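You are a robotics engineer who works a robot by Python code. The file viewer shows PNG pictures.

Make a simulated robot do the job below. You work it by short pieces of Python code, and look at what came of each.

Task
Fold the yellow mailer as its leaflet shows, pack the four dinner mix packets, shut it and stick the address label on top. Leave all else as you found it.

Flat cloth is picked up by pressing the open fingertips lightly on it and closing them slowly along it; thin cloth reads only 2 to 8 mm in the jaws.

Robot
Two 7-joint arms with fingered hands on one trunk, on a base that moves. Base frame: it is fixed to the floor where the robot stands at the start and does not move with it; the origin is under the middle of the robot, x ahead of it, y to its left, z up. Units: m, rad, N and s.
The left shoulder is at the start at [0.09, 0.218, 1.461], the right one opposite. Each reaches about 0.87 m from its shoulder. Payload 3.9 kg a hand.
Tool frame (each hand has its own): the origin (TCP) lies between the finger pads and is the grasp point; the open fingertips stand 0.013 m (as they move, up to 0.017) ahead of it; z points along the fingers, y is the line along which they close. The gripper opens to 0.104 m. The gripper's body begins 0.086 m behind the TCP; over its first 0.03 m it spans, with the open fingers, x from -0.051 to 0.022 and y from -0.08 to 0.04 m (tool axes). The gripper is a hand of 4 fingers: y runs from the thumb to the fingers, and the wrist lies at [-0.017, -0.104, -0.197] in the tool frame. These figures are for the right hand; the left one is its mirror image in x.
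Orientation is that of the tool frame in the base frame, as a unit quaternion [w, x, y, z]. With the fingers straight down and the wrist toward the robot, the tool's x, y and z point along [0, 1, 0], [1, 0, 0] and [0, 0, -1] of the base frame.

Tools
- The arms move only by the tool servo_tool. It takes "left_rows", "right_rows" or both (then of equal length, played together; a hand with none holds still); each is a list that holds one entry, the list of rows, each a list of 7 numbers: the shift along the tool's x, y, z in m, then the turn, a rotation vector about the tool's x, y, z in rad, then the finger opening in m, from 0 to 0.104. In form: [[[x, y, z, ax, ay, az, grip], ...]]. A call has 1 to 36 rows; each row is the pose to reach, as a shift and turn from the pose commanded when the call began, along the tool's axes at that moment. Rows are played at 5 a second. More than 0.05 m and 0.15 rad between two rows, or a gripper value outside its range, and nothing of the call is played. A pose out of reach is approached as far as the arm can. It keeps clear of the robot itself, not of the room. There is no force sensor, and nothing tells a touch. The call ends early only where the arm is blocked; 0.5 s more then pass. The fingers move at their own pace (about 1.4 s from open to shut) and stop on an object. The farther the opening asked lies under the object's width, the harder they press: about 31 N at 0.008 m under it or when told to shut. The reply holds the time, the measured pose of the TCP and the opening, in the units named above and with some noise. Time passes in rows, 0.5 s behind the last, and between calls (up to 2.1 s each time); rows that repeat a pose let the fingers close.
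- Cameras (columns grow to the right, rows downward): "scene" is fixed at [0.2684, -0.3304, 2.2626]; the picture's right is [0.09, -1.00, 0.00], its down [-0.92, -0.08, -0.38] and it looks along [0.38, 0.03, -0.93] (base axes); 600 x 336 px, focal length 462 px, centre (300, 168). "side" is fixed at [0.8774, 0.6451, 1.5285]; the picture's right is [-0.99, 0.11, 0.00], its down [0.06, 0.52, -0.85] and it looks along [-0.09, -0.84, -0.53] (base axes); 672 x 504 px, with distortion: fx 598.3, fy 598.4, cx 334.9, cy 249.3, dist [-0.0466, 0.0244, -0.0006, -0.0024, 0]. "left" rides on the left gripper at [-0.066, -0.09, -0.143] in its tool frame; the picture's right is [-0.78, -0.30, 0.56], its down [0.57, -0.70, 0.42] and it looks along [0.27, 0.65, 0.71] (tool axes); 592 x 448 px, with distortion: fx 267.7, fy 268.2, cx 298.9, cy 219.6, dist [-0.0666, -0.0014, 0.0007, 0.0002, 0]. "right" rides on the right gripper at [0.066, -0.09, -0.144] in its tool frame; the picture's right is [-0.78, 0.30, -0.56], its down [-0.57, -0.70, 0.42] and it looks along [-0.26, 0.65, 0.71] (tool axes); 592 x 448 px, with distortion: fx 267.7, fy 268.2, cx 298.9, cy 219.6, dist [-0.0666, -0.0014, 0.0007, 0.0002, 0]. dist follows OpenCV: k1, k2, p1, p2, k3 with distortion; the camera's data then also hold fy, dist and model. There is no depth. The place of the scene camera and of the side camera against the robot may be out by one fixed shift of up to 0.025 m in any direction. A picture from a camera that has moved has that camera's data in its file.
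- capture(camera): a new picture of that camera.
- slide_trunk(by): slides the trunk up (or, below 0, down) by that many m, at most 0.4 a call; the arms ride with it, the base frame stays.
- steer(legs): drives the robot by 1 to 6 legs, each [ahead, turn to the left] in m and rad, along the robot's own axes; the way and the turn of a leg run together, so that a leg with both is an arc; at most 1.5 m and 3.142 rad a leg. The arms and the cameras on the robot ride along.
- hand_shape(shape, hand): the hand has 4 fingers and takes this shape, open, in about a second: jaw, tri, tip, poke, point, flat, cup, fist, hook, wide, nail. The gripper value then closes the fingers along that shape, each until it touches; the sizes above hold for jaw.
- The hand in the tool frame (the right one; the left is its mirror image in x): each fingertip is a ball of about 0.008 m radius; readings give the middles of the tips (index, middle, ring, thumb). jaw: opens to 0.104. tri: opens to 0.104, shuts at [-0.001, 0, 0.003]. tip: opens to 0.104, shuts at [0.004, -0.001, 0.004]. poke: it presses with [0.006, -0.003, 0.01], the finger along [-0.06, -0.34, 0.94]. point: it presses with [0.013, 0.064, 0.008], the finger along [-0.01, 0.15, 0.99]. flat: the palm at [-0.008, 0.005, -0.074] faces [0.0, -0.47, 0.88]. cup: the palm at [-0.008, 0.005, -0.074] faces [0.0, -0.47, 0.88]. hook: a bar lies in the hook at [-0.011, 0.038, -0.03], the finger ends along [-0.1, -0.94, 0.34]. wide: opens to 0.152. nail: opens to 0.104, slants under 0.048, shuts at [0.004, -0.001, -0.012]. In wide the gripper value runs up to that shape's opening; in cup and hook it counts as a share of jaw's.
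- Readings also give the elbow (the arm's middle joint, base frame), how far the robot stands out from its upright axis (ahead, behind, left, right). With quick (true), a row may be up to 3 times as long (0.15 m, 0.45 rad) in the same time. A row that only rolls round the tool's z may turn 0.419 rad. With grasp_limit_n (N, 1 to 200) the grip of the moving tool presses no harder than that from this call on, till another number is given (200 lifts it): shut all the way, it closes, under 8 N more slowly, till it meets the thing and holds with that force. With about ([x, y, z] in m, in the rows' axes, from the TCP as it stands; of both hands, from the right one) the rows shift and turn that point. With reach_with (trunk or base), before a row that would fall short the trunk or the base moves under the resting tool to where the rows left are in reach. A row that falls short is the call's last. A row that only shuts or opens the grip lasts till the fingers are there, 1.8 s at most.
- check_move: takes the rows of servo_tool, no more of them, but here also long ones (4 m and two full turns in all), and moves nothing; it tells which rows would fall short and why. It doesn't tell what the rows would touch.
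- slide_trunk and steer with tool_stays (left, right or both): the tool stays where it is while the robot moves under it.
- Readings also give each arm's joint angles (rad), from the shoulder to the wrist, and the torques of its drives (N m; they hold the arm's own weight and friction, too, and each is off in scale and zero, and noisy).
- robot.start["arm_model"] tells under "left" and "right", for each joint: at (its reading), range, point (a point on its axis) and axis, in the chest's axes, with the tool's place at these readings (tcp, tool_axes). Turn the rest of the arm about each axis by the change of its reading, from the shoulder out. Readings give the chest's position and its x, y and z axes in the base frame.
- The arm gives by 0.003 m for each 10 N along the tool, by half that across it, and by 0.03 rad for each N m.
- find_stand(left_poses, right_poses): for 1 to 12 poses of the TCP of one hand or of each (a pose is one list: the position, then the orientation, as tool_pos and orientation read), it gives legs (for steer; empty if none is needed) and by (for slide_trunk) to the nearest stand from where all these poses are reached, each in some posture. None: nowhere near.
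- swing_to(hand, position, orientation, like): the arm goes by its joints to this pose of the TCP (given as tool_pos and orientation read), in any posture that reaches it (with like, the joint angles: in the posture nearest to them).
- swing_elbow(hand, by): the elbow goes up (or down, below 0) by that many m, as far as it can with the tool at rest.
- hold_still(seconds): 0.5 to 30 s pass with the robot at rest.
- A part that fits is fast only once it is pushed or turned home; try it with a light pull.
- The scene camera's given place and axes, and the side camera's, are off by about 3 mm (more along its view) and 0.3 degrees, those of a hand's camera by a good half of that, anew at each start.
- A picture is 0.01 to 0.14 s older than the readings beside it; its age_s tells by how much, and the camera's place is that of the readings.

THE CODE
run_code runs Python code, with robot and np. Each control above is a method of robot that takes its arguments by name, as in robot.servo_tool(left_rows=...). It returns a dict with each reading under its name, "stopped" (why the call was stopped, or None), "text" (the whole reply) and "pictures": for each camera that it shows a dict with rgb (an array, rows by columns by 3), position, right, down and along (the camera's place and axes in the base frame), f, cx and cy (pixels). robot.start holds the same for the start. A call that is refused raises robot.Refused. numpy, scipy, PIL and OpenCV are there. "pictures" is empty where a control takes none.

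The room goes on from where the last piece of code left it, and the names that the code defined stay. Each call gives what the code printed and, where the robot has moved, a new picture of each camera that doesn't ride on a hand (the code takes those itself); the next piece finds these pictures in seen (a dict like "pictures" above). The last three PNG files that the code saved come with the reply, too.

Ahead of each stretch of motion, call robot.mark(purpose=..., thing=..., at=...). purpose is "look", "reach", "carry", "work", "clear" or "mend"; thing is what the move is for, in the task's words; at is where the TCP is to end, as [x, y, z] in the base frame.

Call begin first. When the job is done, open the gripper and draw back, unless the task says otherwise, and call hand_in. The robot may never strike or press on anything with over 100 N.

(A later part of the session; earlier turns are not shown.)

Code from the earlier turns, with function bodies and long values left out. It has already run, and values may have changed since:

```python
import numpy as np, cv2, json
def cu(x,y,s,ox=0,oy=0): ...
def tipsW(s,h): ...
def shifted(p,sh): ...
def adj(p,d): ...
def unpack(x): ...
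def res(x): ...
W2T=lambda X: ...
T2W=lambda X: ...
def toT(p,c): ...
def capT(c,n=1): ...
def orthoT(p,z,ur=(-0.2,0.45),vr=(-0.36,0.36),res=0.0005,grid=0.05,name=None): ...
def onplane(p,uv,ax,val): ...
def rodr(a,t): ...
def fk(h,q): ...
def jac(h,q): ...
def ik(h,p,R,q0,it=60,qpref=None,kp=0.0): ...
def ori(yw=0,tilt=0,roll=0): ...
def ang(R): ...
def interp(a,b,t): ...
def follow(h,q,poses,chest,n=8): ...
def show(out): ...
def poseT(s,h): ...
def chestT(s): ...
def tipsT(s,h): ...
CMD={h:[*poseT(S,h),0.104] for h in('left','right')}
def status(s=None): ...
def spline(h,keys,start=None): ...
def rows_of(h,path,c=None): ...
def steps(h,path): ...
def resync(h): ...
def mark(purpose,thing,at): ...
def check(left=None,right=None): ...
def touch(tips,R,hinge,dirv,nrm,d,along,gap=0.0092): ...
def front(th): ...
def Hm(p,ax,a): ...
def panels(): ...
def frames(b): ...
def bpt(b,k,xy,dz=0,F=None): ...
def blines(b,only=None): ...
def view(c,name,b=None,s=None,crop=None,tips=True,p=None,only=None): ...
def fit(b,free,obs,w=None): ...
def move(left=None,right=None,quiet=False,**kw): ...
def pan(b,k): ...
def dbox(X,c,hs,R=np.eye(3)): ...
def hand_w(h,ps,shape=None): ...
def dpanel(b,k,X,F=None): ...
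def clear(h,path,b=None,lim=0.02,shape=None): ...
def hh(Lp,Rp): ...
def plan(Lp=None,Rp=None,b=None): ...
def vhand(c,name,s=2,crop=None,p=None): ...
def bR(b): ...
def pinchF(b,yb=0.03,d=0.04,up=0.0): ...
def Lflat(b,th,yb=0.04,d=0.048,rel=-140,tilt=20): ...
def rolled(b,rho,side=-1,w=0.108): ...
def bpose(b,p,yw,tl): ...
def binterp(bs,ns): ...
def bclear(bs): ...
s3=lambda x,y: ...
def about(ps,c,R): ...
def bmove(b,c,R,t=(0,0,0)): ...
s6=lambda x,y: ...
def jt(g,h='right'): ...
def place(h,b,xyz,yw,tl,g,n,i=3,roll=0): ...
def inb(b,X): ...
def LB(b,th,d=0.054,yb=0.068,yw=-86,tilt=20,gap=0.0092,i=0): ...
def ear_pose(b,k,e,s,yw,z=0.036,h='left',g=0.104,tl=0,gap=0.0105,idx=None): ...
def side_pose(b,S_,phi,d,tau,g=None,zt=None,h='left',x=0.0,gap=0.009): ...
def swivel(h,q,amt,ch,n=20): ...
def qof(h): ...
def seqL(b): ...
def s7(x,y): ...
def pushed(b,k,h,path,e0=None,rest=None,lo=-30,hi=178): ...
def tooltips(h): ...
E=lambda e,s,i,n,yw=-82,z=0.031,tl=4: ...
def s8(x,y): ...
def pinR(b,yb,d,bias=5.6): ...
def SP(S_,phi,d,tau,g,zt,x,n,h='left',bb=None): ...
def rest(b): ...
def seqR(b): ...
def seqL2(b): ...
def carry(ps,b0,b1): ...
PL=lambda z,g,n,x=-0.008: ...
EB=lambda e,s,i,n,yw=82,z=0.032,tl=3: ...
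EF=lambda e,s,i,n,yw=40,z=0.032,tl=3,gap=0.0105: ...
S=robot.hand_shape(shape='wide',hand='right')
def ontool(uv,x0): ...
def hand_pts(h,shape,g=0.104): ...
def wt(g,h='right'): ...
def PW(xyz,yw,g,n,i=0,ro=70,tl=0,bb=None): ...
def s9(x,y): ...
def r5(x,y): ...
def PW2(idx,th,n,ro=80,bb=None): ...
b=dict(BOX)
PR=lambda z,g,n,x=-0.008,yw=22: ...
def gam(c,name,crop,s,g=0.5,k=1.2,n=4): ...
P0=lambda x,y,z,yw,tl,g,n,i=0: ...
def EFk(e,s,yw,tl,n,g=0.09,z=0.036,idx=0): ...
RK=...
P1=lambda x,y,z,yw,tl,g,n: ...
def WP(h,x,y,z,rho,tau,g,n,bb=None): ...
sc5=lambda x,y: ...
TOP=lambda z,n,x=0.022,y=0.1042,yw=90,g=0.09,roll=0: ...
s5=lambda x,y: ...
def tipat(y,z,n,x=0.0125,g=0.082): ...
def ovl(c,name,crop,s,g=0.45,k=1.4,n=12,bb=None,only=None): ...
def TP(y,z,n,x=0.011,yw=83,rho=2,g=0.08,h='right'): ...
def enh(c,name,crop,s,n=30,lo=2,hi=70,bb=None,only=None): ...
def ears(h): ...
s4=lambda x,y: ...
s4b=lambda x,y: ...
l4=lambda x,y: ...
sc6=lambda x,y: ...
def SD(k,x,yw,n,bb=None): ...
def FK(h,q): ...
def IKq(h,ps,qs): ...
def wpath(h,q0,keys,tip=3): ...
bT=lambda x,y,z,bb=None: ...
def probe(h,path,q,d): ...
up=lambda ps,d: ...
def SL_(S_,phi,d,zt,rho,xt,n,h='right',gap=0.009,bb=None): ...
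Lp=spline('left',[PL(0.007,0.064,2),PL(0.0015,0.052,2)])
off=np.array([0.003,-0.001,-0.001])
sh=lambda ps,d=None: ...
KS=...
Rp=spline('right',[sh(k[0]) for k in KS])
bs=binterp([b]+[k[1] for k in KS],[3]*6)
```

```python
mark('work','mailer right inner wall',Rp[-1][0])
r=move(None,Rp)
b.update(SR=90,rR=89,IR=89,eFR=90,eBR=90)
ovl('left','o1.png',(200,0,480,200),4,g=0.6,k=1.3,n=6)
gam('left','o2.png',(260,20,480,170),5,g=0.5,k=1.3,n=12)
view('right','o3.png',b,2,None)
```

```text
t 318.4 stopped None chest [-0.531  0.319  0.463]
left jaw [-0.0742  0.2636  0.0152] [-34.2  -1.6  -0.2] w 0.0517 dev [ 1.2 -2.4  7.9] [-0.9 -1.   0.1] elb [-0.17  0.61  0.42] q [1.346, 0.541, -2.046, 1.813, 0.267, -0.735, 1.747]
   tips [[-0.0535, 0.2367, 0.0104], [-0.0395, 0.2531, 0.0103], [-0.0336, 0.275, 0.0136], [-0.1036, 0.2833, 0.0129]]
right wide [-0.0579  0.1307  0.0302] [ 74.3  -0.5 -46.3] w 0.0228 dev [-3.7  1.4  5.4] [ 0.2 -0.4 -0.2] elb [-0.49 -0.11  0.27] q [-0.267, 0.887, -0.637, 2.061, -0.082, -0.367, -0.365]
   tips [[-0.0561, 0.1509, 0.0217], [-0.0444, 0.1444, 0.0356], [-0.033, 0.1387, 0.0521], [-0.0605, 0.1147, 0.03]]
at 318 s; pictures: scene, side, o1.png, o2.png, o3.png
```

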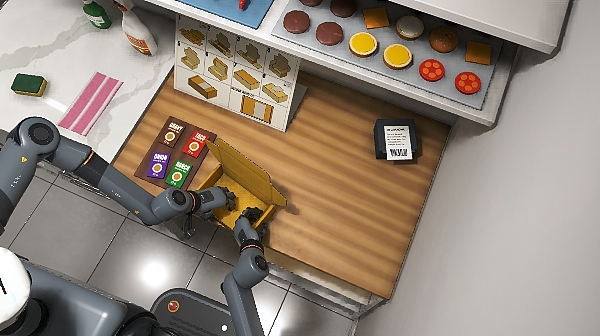

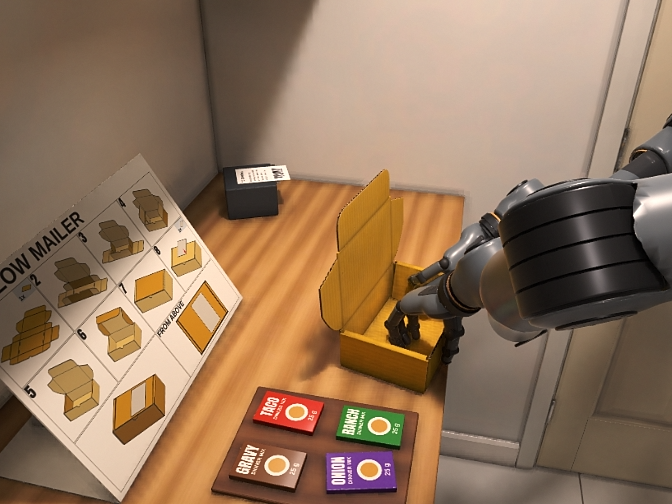

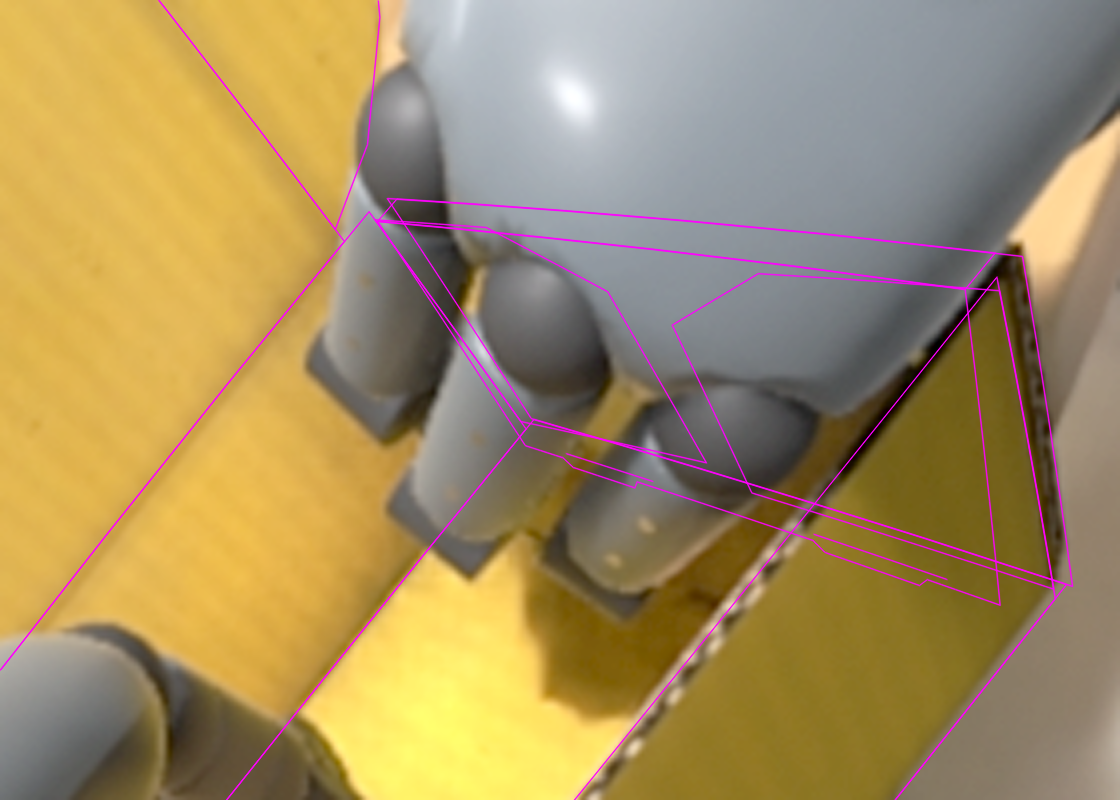

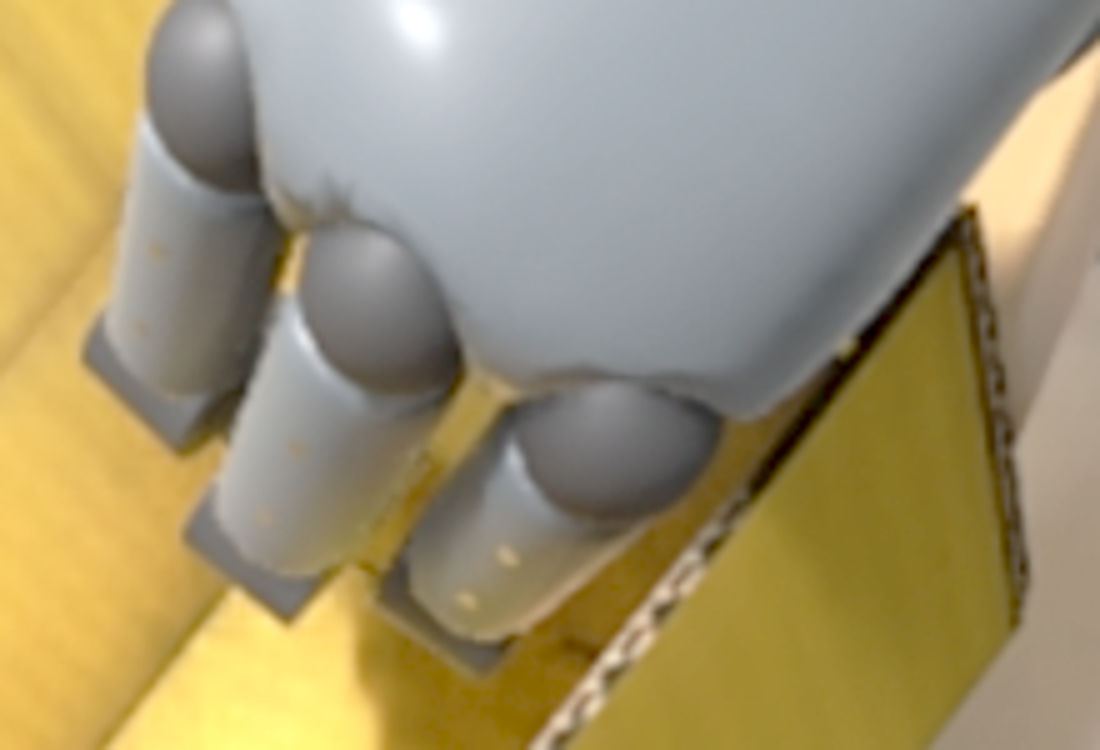

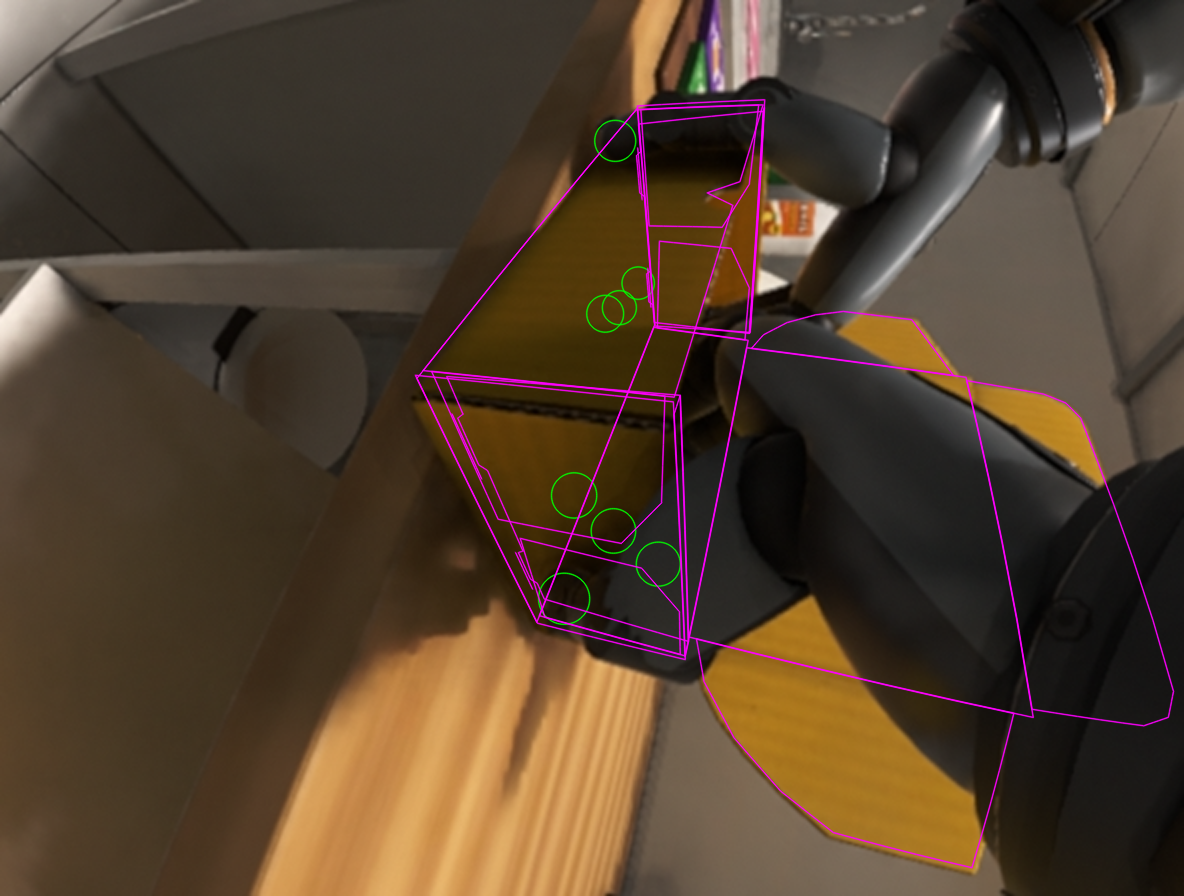

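```python
ovl('right','o1.png',(190,150,400,350),5,g=0.5,k=1.4,n=10)
gam('side','o2.png',(370,230,480,330),9,g=0.6,k=1.2,n=8)
gam('scene','o3.png',(225,190,295,250),14,g=0.6,k=1.2,n=8)
print([inb(b,t).round(4).tolist() for t in tipsT(S,'right')])
print([ (k,S[k]) for k in S if 'right' in k and 'torq' in k])
```

```text
[[0.0051, -0.0839, 0.0217], [0.0181, -0.0872, 0.0356], [0.0305, -0.0899, 0.0521], [0.01, -0.1201, 0.03]]
[('right_joint torques', [2.25, 8.46, 8.43, 1.6, -0.58, -1.16, -0.27])]
at 318 s; pictures: o1.png, o2.png, o3.png
```

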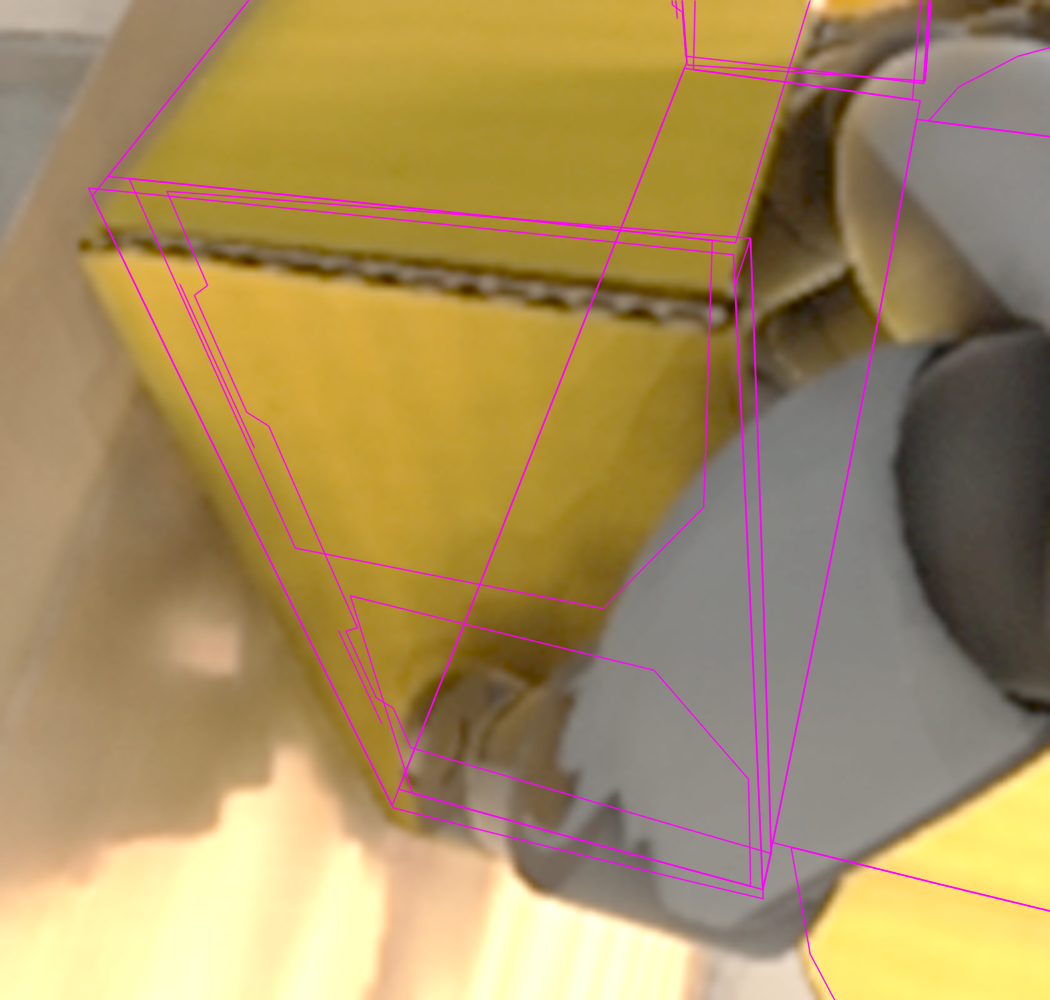

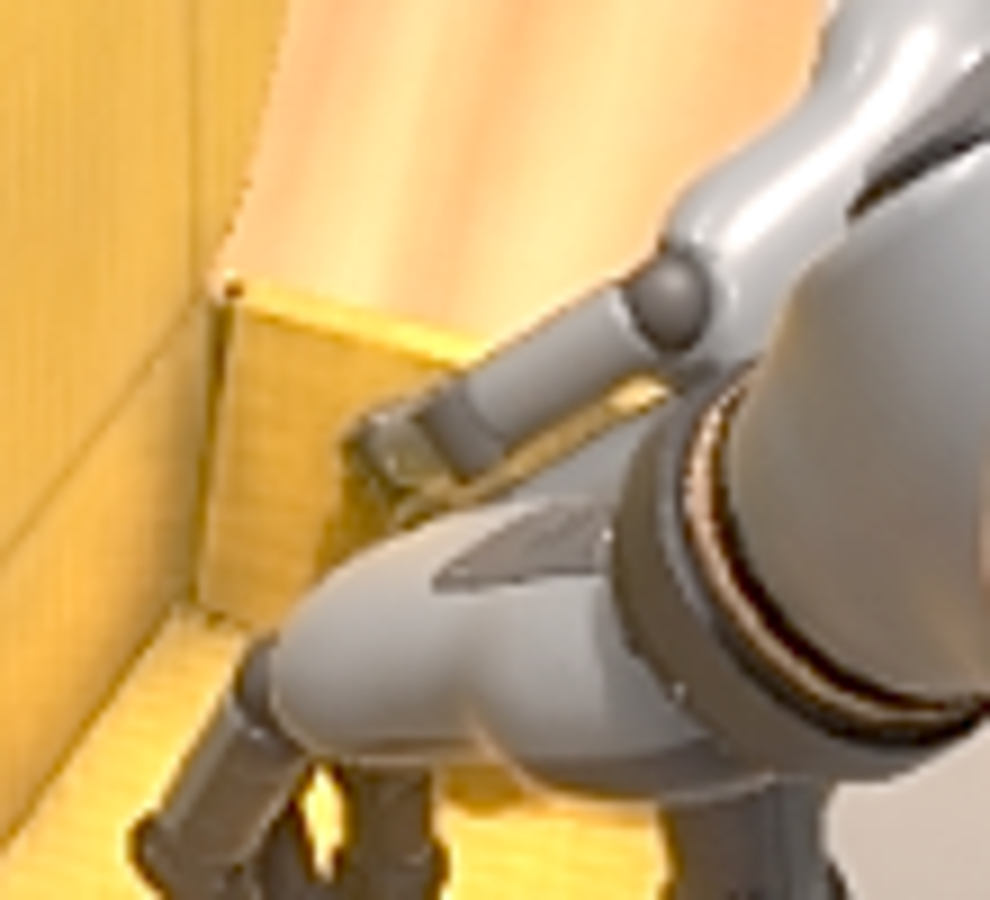

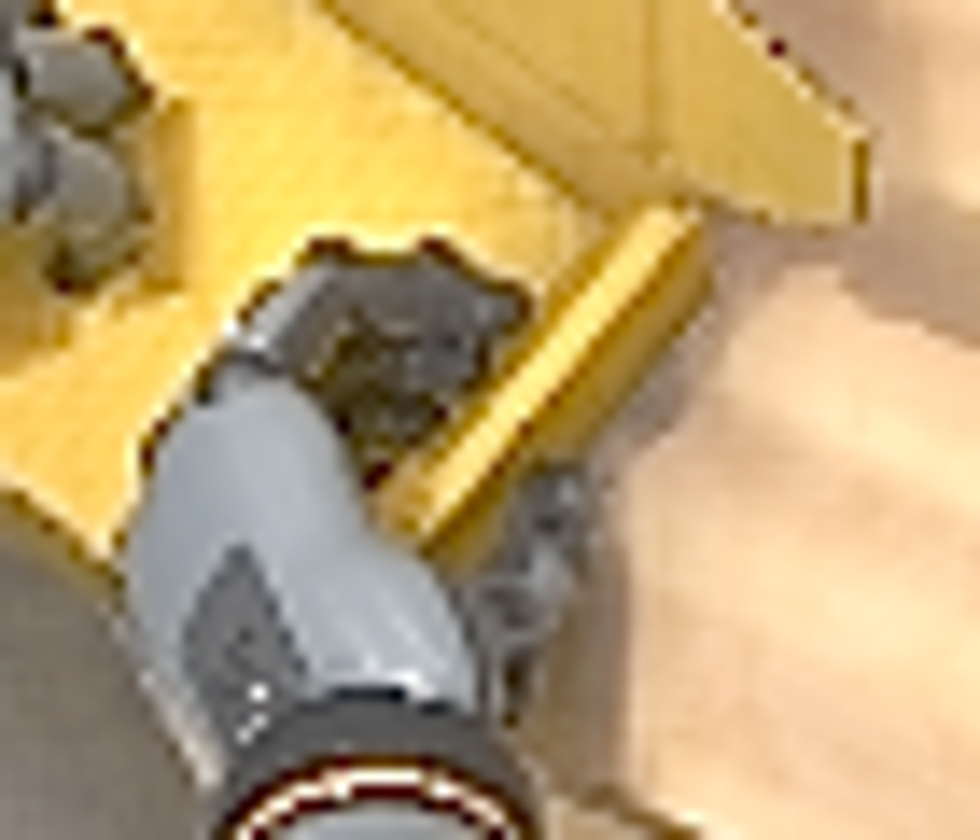

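```python
p,R,g=CMD['right'][:3]
Yb=bR(b)[:,1]
Rp=spline('right',[(p+np.array([0,0,0.008])-0.002*Yb,R,g,3),(p+np.array([0,0,0.0085])-0.003*Yb,R,0.004,2)])
plan(None,Rp,None)
mark('work','mailer right inner wall',Rp[-1][0])
r=move(None,Rp)
print([inb(b,t).round(4).tolist() for t in tipsT(S,'right')])
gam('side','o2.png',(370,230,480,330),9,g=0.6,k=1.2,n=8)
ovl('right','o1.png',(190,150,400,350),5,g=0.5,k=1.4,n=10)
```

```text
right n 5 steps [0.004 0.   ]
  err 0.000 ymin -0.12 marg 0.44
  q [-0.25  0.92 -0.64  2.07 -0.06 -0.37 -0.36] err 0.000 elb [-0.49 -0.12  0.28] wr [-0.21  0.06  0.18] ymin -0.12 marg 0.44 j4
every row is in reach
right 
  right near: table 10mm(itip@0)
  hand-hand (np.float64(0.035), 'ipip', 'mpip', 0)
t 320.2 stopped None chest [-0.529  0.319  0.463]
left jaw [-0.0725  0.2615  0.0163] [-34.3  -1.7  -0.3] w 0.052 dev [ 2.9 -4.5  9. ] [-1.  -0.9 -0. ] elb [-0.17  0.61  0.42] q [1.346, 0.543, -2.044, 1.817, 0.264, -0.735, 1.749]
   tips [[-0.0519, 0.2346, 0.0115], [-0.0385, 0.2522, 0.012], [-0.0319, 0.2729, 0.0146], [-0.1019, 0.2813, 0.014]]
right wide [-0.0559  0.1249  0.0331] [ 74.4  -1.  -46. ] w 0.0091 dev [-0.9 -1.6 -0.2] [-0.2  0.  -0.1] elb [-0.49 -0.12  0.28] q [-0.265, 0.913, -0.634, 2.073, -0.07, -0.375, -0.361]
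   tips [[-0.0565, 0.1342, 0.0248], [-0.0438, 0.133, 0.0393], [-0.0324, 0.1302, 0.0542], [-0.0586, 0.1148, 0.0322]]
[[0.0089, -0.1002, 0.0248], [0.0216, -0.0981, 0.0393], [0.0333, -0.098, 0.0542], [0.0119, -0.1195, 0.0322]]
at 320 s; pictures: scene, side, o2.png, o1.png
```

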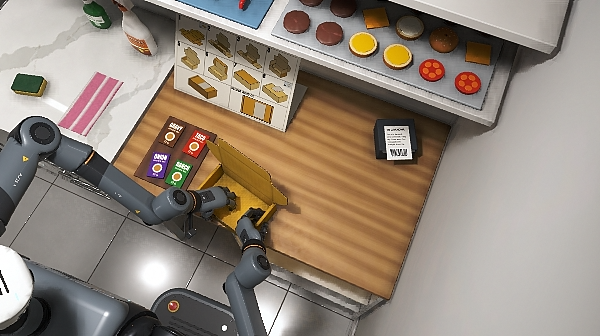

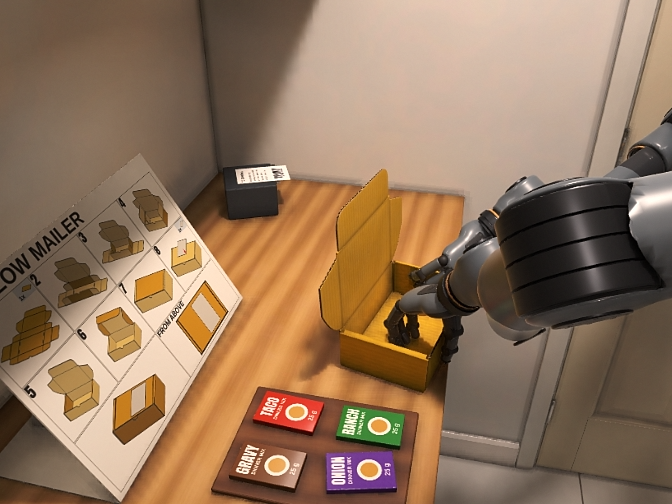

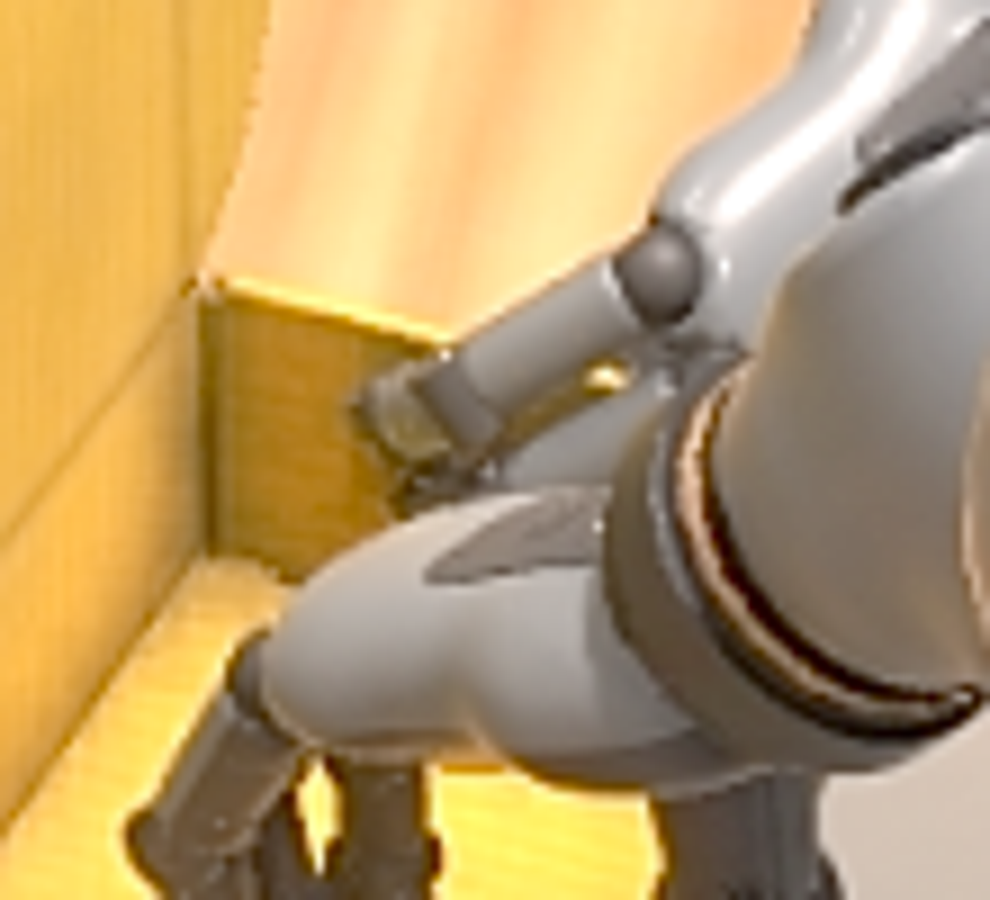

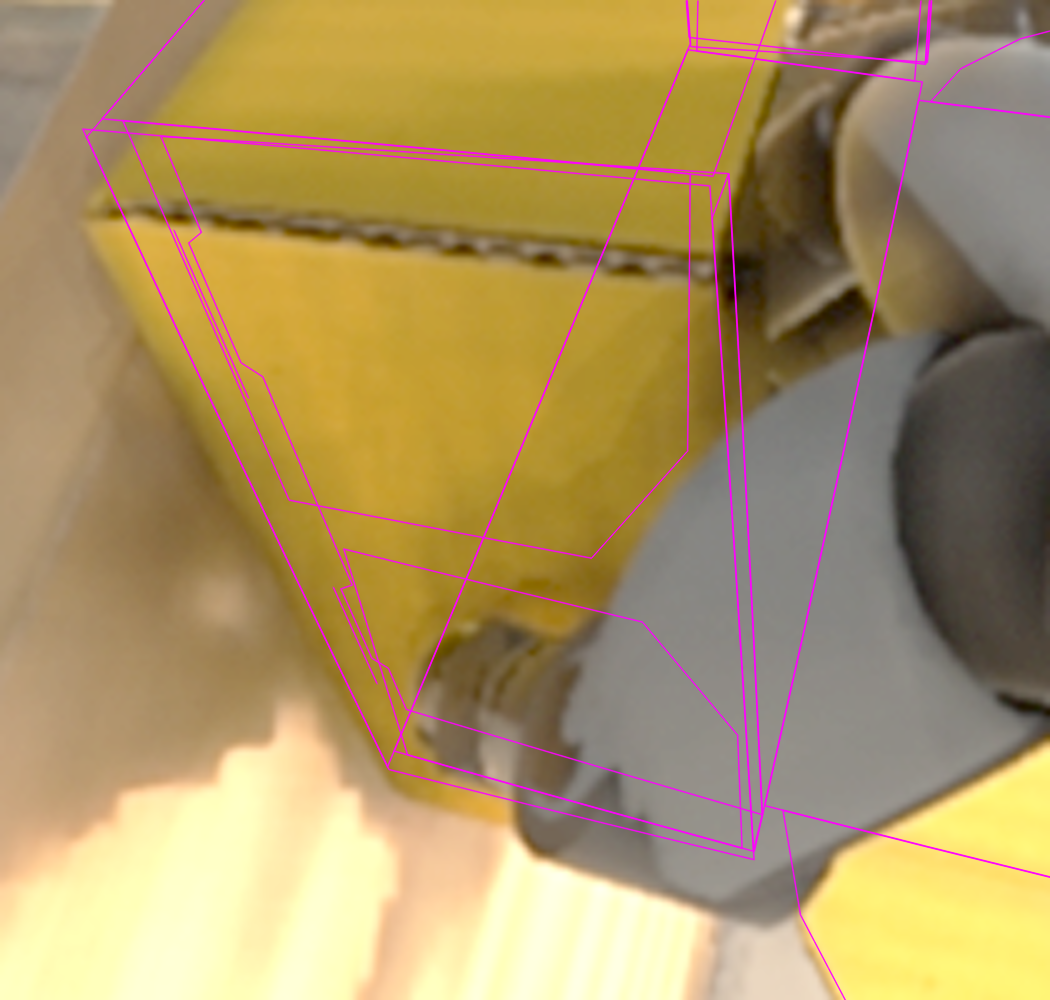

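```python
gam('side','o1.png',(300,160,520,400),4,g=0.8,k=1.2,n=4)
gam('right','o2.png',(190,30,592,448),2,g=0.5,k=1.4,n=6)
gam('left','o3.png',(100,0,500,448),2,g=0.6,k=1.3,n=6)
```

```text
at 320 s; pictures: o1.png, o2.png, o3.png
```

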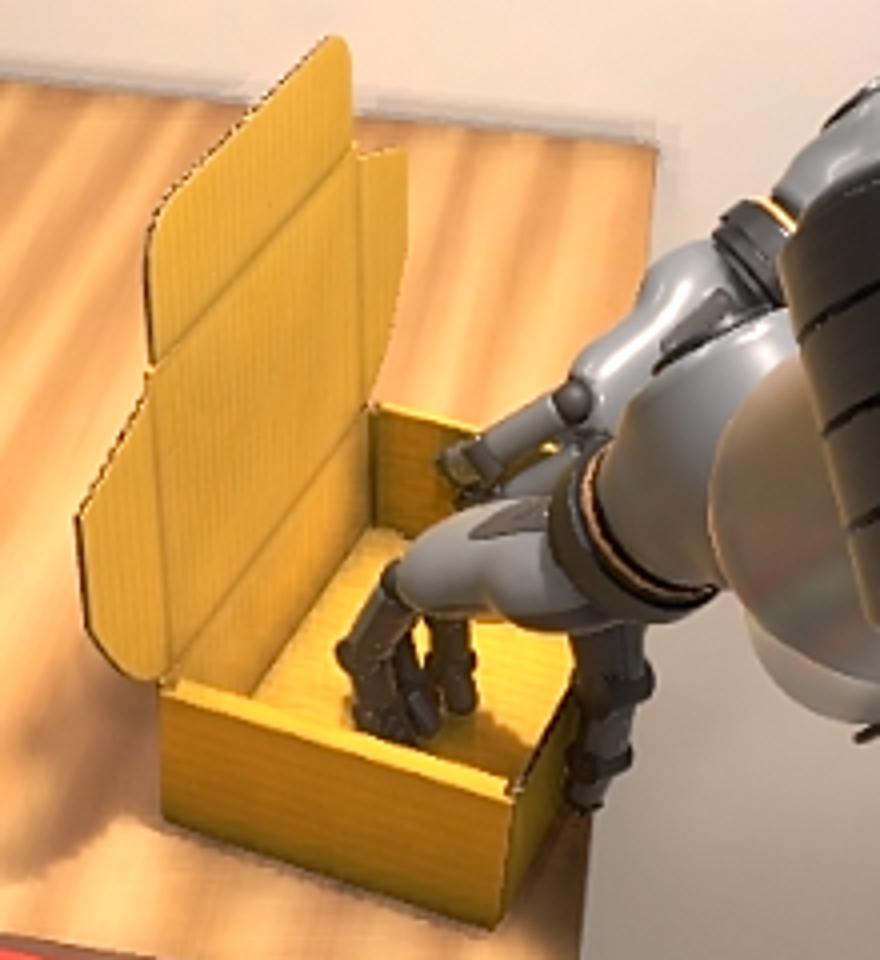

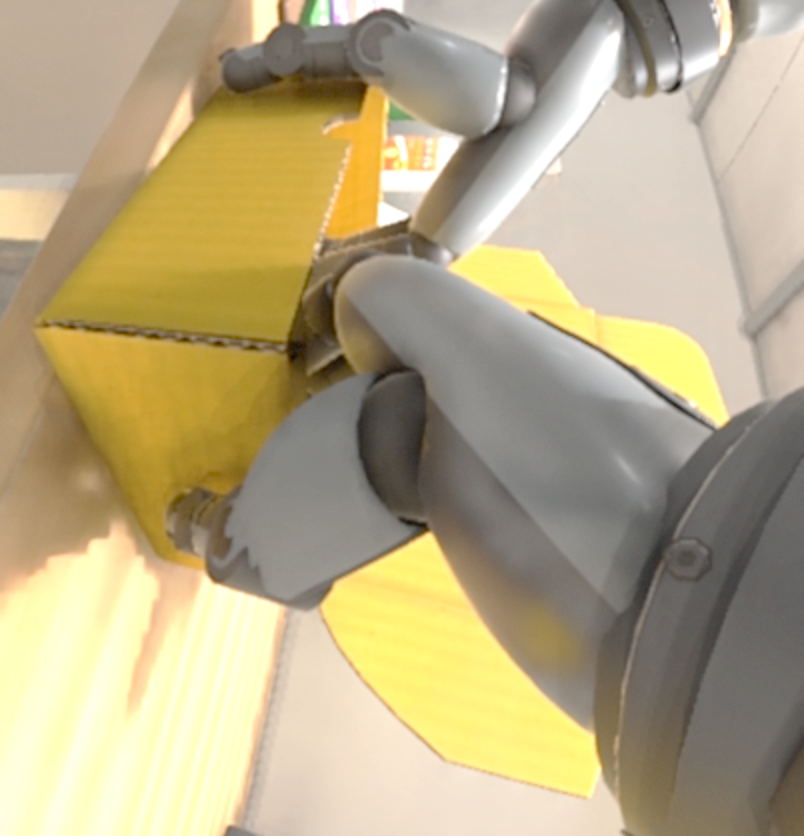

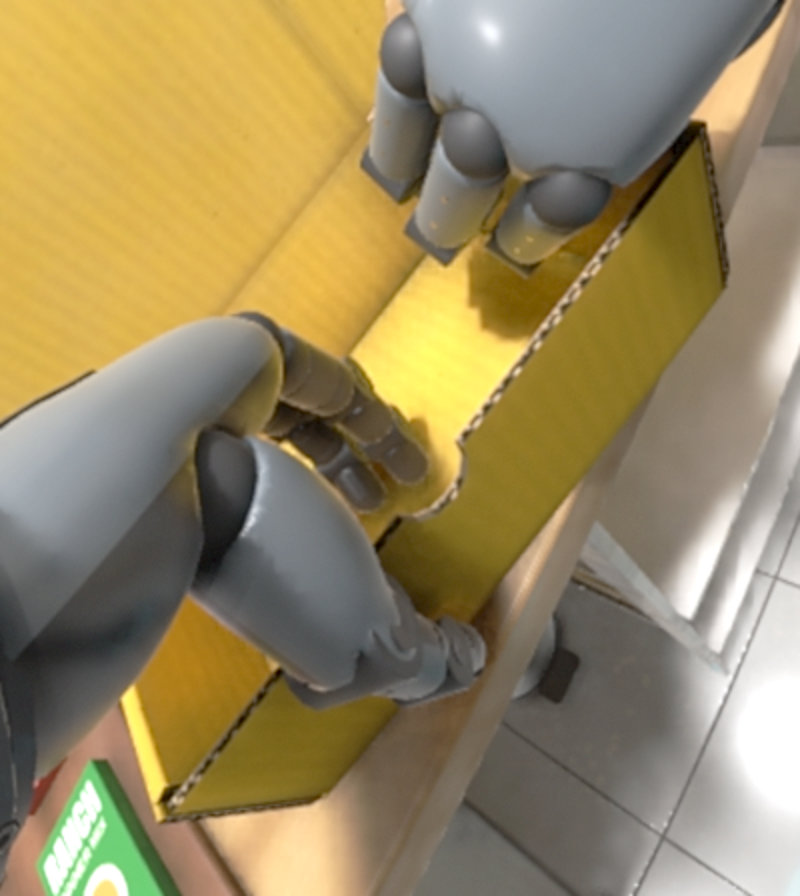

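```python
r2=lambda x,y: cu(x,y,2,190,30); l2=lambda x,y: cu(x,y,2,100,0)
fit(b,['x','y','yaw','F','B'],[('side','SL',(0.0675,0.108),s4b(162,815)),('side','SL',(0.0675,0.171),s4b(162,692)),('side','SL',(-0.0675,0.108),s4b(496,928)),('side','lid',(0.258,0.097),s4b(148,370)),('side','lid',(0.258,-0.097),s4b(356,144)),
 ('left','F',(-0.129,-0.105),l2(697,137)),('left','SR',(-0.0675,-0.108),l2(727,283)),('left','SL',(-0.0675,0.108),l2(328,797)),('left','SL',(-0.0675,0.171),l2(163,820)),
 ('right','SR',(-0.0675,-0.108),r2(38,324)),('right','SR',(-0.0675,-0.171),r2(288,348)),('right','SR',(0.0675,-0.108),r2(160,560))])
print([inb(b,t).round(4).tolist() for t in tipsT(S,'right')])
pr=(CMD['right'][0]-np.array([0,0,0.004]),)+tuple(CMD['right'][1:3])
for x in (0.016,0.022,0.028):
  for yw,rho in ((87,2.5),(83,2),(80,-3)):
    ps=TP(0.1018,0.073,1,x=x,yw=yw,rho=rho,g=0.078,h='left'); print(x,yw,rho,[inb(b,ps[0]+ps[1]@t).round(3).tolist() for t in jt(0.078,'left')]); clear('left',[ps[:3]],b,lim=0.015); hh([ps[:3]],[pr])
```

```text
{'x': -0.0369, 'y': 0.2297, 'yaw': -13.2, 'F': 88.2, 'B': 85.7} res [0.8 0.7 0.4 1.1 0.2 2.5 0.2 3.6 3.6 2.6 3.9 1.7]
[[0.0027, -0.0974, 0.0248], [0.0153, -0.0957, 0.0393], [0.0271, -0.0958, 0.0542], [0.0051, -0.1168, 0.0322]]
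0.016 87 2.5 [[-0.006, -0.103, 0.072], [0.016, -0.102, 0.073], [0.039, -0.101, 0.078], [0.0, -0.009, 0.075]]
  left near: eFR 12mm(itip@0), eBR 7mm(rtip@0), SR -1mm(itip@0), rR -2mm(itip@0), IR -2mm(itip@0)
  hand-hand (np.float64(0.005), 'ipip', 'palm', 0)
0.016 83 2 [[-0.006, -0.104, 0.072], [0.016, -0.102, 0.073], [0.038, -0.099, 0.078], [-0.006, -0.01, 0.075]]
  left near: eFR 12mm(itip@0), eBR 7mm(rtip@0), SR -1mm(itip@0), rR -2mm(itip@0), IR -2mm(itip@0)
  hand-hand (np.float64(0.007), 'ipip', 'palm', 0)
0.016 80 -3 [[-0.005, -0.106, 0.074], [0.016, -0.102, 0.073], [0.039, -0.098, 0.076], [-0.011, -0.011, 0.077]]
  left near: eFR 14mm(itip@0), eBR 6mm(rtip@0), SR 0mm(itip@0), rR -1mm(mtip@0), IR -1mm(mtip@0)
  hand-hand (np.float64(0.008), 'mtip', 'rd', 0)
0.022 87 2.5 [[0.0, -0.103, 0.072], [0.022, -0.102, 0.073], [0.045, -0.101, 0.078], [0.006, -0.009, 0.075]]
  left near: eFR 15mm(itip@0), eBR 5mm(mtip@0), SR -1mm(itip@0), rR -2mm(itip@0), IR -2mm(itip@0)
  hand-hand (np.float64(0.008), 'mtip', 'rtip', 0)
0.022 83 2 [[0.0, -0.104, 0.072], [0.022, -0.102, 0.073], [0.044, -0.099, 0.078], [-0.0, -0.01, 0.075]]
  left near: eFR 15mm(itip@0), eBR 5mm(mtip@0), SR -1mm(itip@0), rR -2mm(itip@0), IR -2mm(itip@0)
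  hand-hand (np.float64(0.008), 'mtip', 'rtip', 0)
0.022 80 -3 [[0.001, -0.106, 0.074], [0.022, -0.102, 0.073], [0.045, -0.098, 0.076], [-0.005, -0.011, 0.077]]
  left near: eBR 5mm(mtip@0), SR 0mm(itip@0), rR -1mm(mtip@0), IR -1mm(mtip@0), wR 14mm(rpip@0)
  hand-hand (np.float64(0.008), 'mtip', 'rtip', 0)
0.028 87 2.5 [[0.006, -0.103, 0.072], [0.028, -0.102, 0.073], [0.051, -0.101, 0.078], [0.012, -0.009, 0.075]]
  left near: lid 12mm(rtip@0), tuck 15mm(wrist@0), eBR 3mm(mtip@0), SR -1mm(itip@0), rR -2mm(itip@0), IR -2mm(itip@0), wR 12mm(rtip@0)
  hand-hand (np.float64(0.007), 'mtip', 'rtip', 0)
0.028 83 2 [[0.006, -0.104, 0.072], [0.028, -0.102, 0.073], [0.05, -0.099, 0.078], [0.006, -0.01, 0.075]]
  left near: lid 12mm(rtip@0), eBR 3mm(mtip@0), SR -1mm(itip@0), rR -2mm(itip@0), IR -2mm(itip@0), wR 12mm(rpip@0)
  hand-hand (np.float64(0.007), 'mtip', 'rtip', 0)
0.028 80 -3 [[0.007, -0.106, 0.074], [0.028, -0.102, 0.073], [0.051, -0.098, 0.076], [0.001, -0.011, 0.077]]
  left near: B 14mm(rtip@0), lid 10mm(rpip@0), tuck 14mm(wrist@0), eBR 3mm(mtip@0), SR 0mm(itip@0), rR -1mm(mtip@0), IR -1mm(mtip@0), wR 8mm(rpip@0)
  hand-hand (np.float64(0.007), 'mtip', 'rtip', 0)
at 320 s; pictures: none, as the robot has not moved
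```

```python
kwL=dict(x=0.018,yw=86,rho=2,g=0.078,h='left')
pL=CMD['left']
Lk=[(pL[0]+np.array([-0.004,0.001,0.02]),pL[1],0.07,2),place('left',b,(-0.003,0.02,0.07),-28,-2,0.082,3,1),place('left',b,(0.008,-0.015,0.115),-52,0,0.08,4,1),place('left',b,(0.022,-0.075,0.128),-80,0,0.078,5,1),TP(0.106,0.108,3,**kwL),TP(0.105,0.08,3,**kwL)]
Lp=spline('left',Lk)
Rp=spline('right',[(CMD['right'][0]-np.array([0,0,0.004]),CMD['right'][1],0.001,4)])
plan(Lp,Rp,b)
o=follow('left',np.array(S['left_joint angles']),[x[:2] for x in Lp],chestT(S),2); show(o[::3])
```

```text
left n 20 steps [0.018 0.12 ]
  err 0.000 ymin 0.24 marg 0.22
  q [ 1.8   0.2  -2.34  1.39  0.52  0.37  1.12] err 0.000 elb [-0.16  0.49  0.52] wr [-0.02  0.27  0.28] ymin 0.24 marg 0.23 j3
right n 20 steps [0.001 0.   ]
  err 0.000 ymin -0.12 marg 0.44
  q [-0.26  0.91 -0.64  2.06 -0.07 -0.36 -0.36] err 0.000 elb [-0.49 -0.12  0.27] wr [-0.21  0.06  0.18] ymin -0.12 marg 0.45 j4
every row is in reach
left 
  left near: table 0mm(itip@0), base -3mm(itip@0), F 3mm(tp@0), lid 19mm(rpip@13), eBR 13mm(mtip@19), SR 5mm(itip@19), rR 5mm(itip@19), IR 6mm(itip@19), eFR 19mm(itip@19)
  right near: table 13mm(itip@3), base 10mm(itip@3), F 2mm(imcp@3), eFR 4mm(itip@3), eBR -1mm(ttip@3), SR -4mm(ttip@3), rR 3mm(rtip@0), IR -5mm(itip@3)
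  hand-hand (np.float64(0.01), 'id', 'palm', 17)
  q [ 1.36  0.54 -2.05  1.83  0.3  -0.74  1.74] err 0.000 elb [-0.17  0.61  0.42] wr [-0.15  0.33  0.22] ymin 0.32 marg 0.51 j3
  q [ 1.47  0.63 -2.05  1.96  0.35 -0.71  1.68] err 0.000 elb [-0.17  0.63  0.46] wr [-0.14  0.34  0.26] ymin 0.32 marg 0.51 j3
  q [ 1.6   0.7  -2.09  2.    0.39 -0.49  1.51] err 0.000 elb [-0.17  0.64  0.5 ] wr [-0.12  0.36  0.3 ] ymin 0.33 marg 0.48 j3
  q [ 1.78  0.61 -2.2   1.87  0.49 -0.11  1.3 ] err 0.000 elb [-0.17  0.6   0.55] wr [-0.08  0.35  0.32] ymin 0.32 marg 0.37 j3
  q [ 1.91  0.4  -2.32  1.62  0.52  0.28  1.23] err 0.000 elb [-0.17  0.53  0.56] wr [-0.03  0.31  0.33] ymin 0.28 marg 0.24 j3
  q [ 1.89  0.26 -2.33  1.47  0.5   0.39  1.19] err 0.000 elb [-0.17  0.5   0.55] wr [-0.02  0.28  0.32] ymin 0.24 marg 0.23 j3
  q [ 1.81  0.21 -2.33  1.4   0.49  0.37  1.15] err 0.000 elb [-0.16  0.49  0.52] wr [-0.02  0.27  0.29] ymin 0.24 marg 0.23 j3
at 320 s; pictures: scene, side
```

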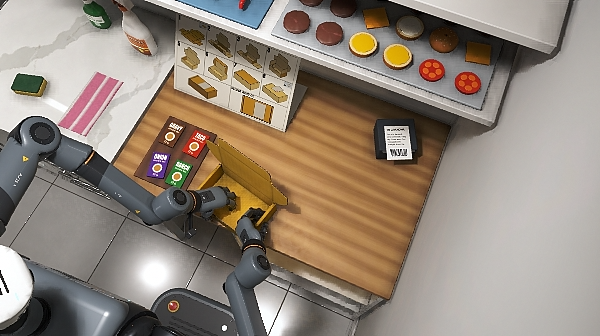

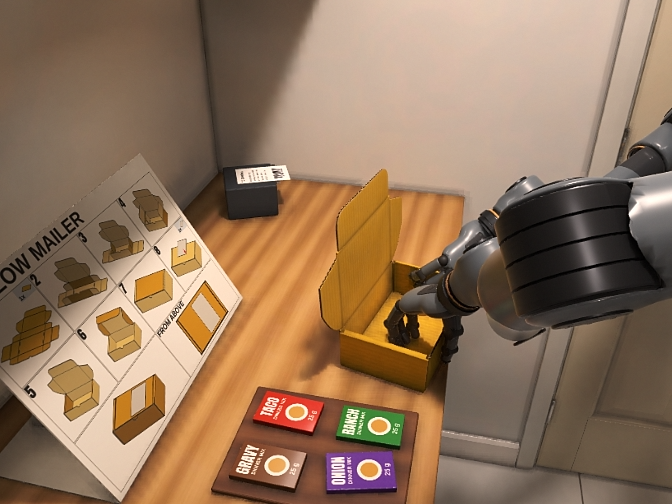

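```python
Rp=[(p_,R_,0.0) for p_,R_,_ in spline('right',[(CMD['right'][0]-np.array([0,0,0.003]),CMD['right'][1],None,4)])]
mark('reach','mailer right inner wall top',Lp[-1][0])
r=move(Lp,Rp)
print([inb(b,t).round(4).tolist() for t in tipsT(S,'right')]); print([inb(b,t).round(4).tolist() for t in tipsT(S,'left')])
ovl('right','o1.png',(190,150,400,350),5,g=0.5,k=1.4,n=10)
view('left','o2.png',b,2,None)
ovl('side','o3.png',(300,160,520,400),4,g=0.8,k=1.2,n=4)
```

```text
t 324.7 stopped None chest [-0.529  0.318  0.461]
left jaw [-0.0477  0.1701  0.0838] [-99.2   0.1   2.1] w 0.0785 dev [-0.9 -1.4  0.3] [ 0.1 -0.2  0. ] elb [-0.16  0.49  0.52] q [1.806, 0.216, -2.332, 1.407, 0.501, 0.361, 1.133]
   tips [[-0.0659, 0.1249, 0.079], [-0.0431, 0.1215, 0.0808], [-0.0213, 0.1185, 0.0836], [-0.04, 0.2165, 0.0811]]
right wide [-0.0573  0.1246  0.0312] [ 74.4  -1.  -45.9] w 0.0069 dev [-2.3 -1.9  0.9] [-0.1  0.1 -0.1] elb [-0.49 -0.12  0.27] q [-0.265, 0.918, -0.634, 2.08, -0.065, -0.375, -0.36]
   tips [[-0.057, 0.1344, 0.0224], [-0.0461, 0.1319, 0.0373], [-0.0343, 0.1293, 0.0523], [-0.0581, 0.1146, 0.031]]
[[0.0022, -0.0973, 0.0224], [0.0133, -0.0973, 0.0373], [0.0254, -0.0972, 0.0523], [0.0056, -0.1168, 0.031]]
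[[-0.0044, -0.1086, 0.079], [0.0186, -0.1068, 0.0808], [0.0405, -0.1046, 0.0836], [0.0, -0.0135, 0.0811]]
at 325 s; pictures: scene, side, o1.png, o2.png, o3.png
```

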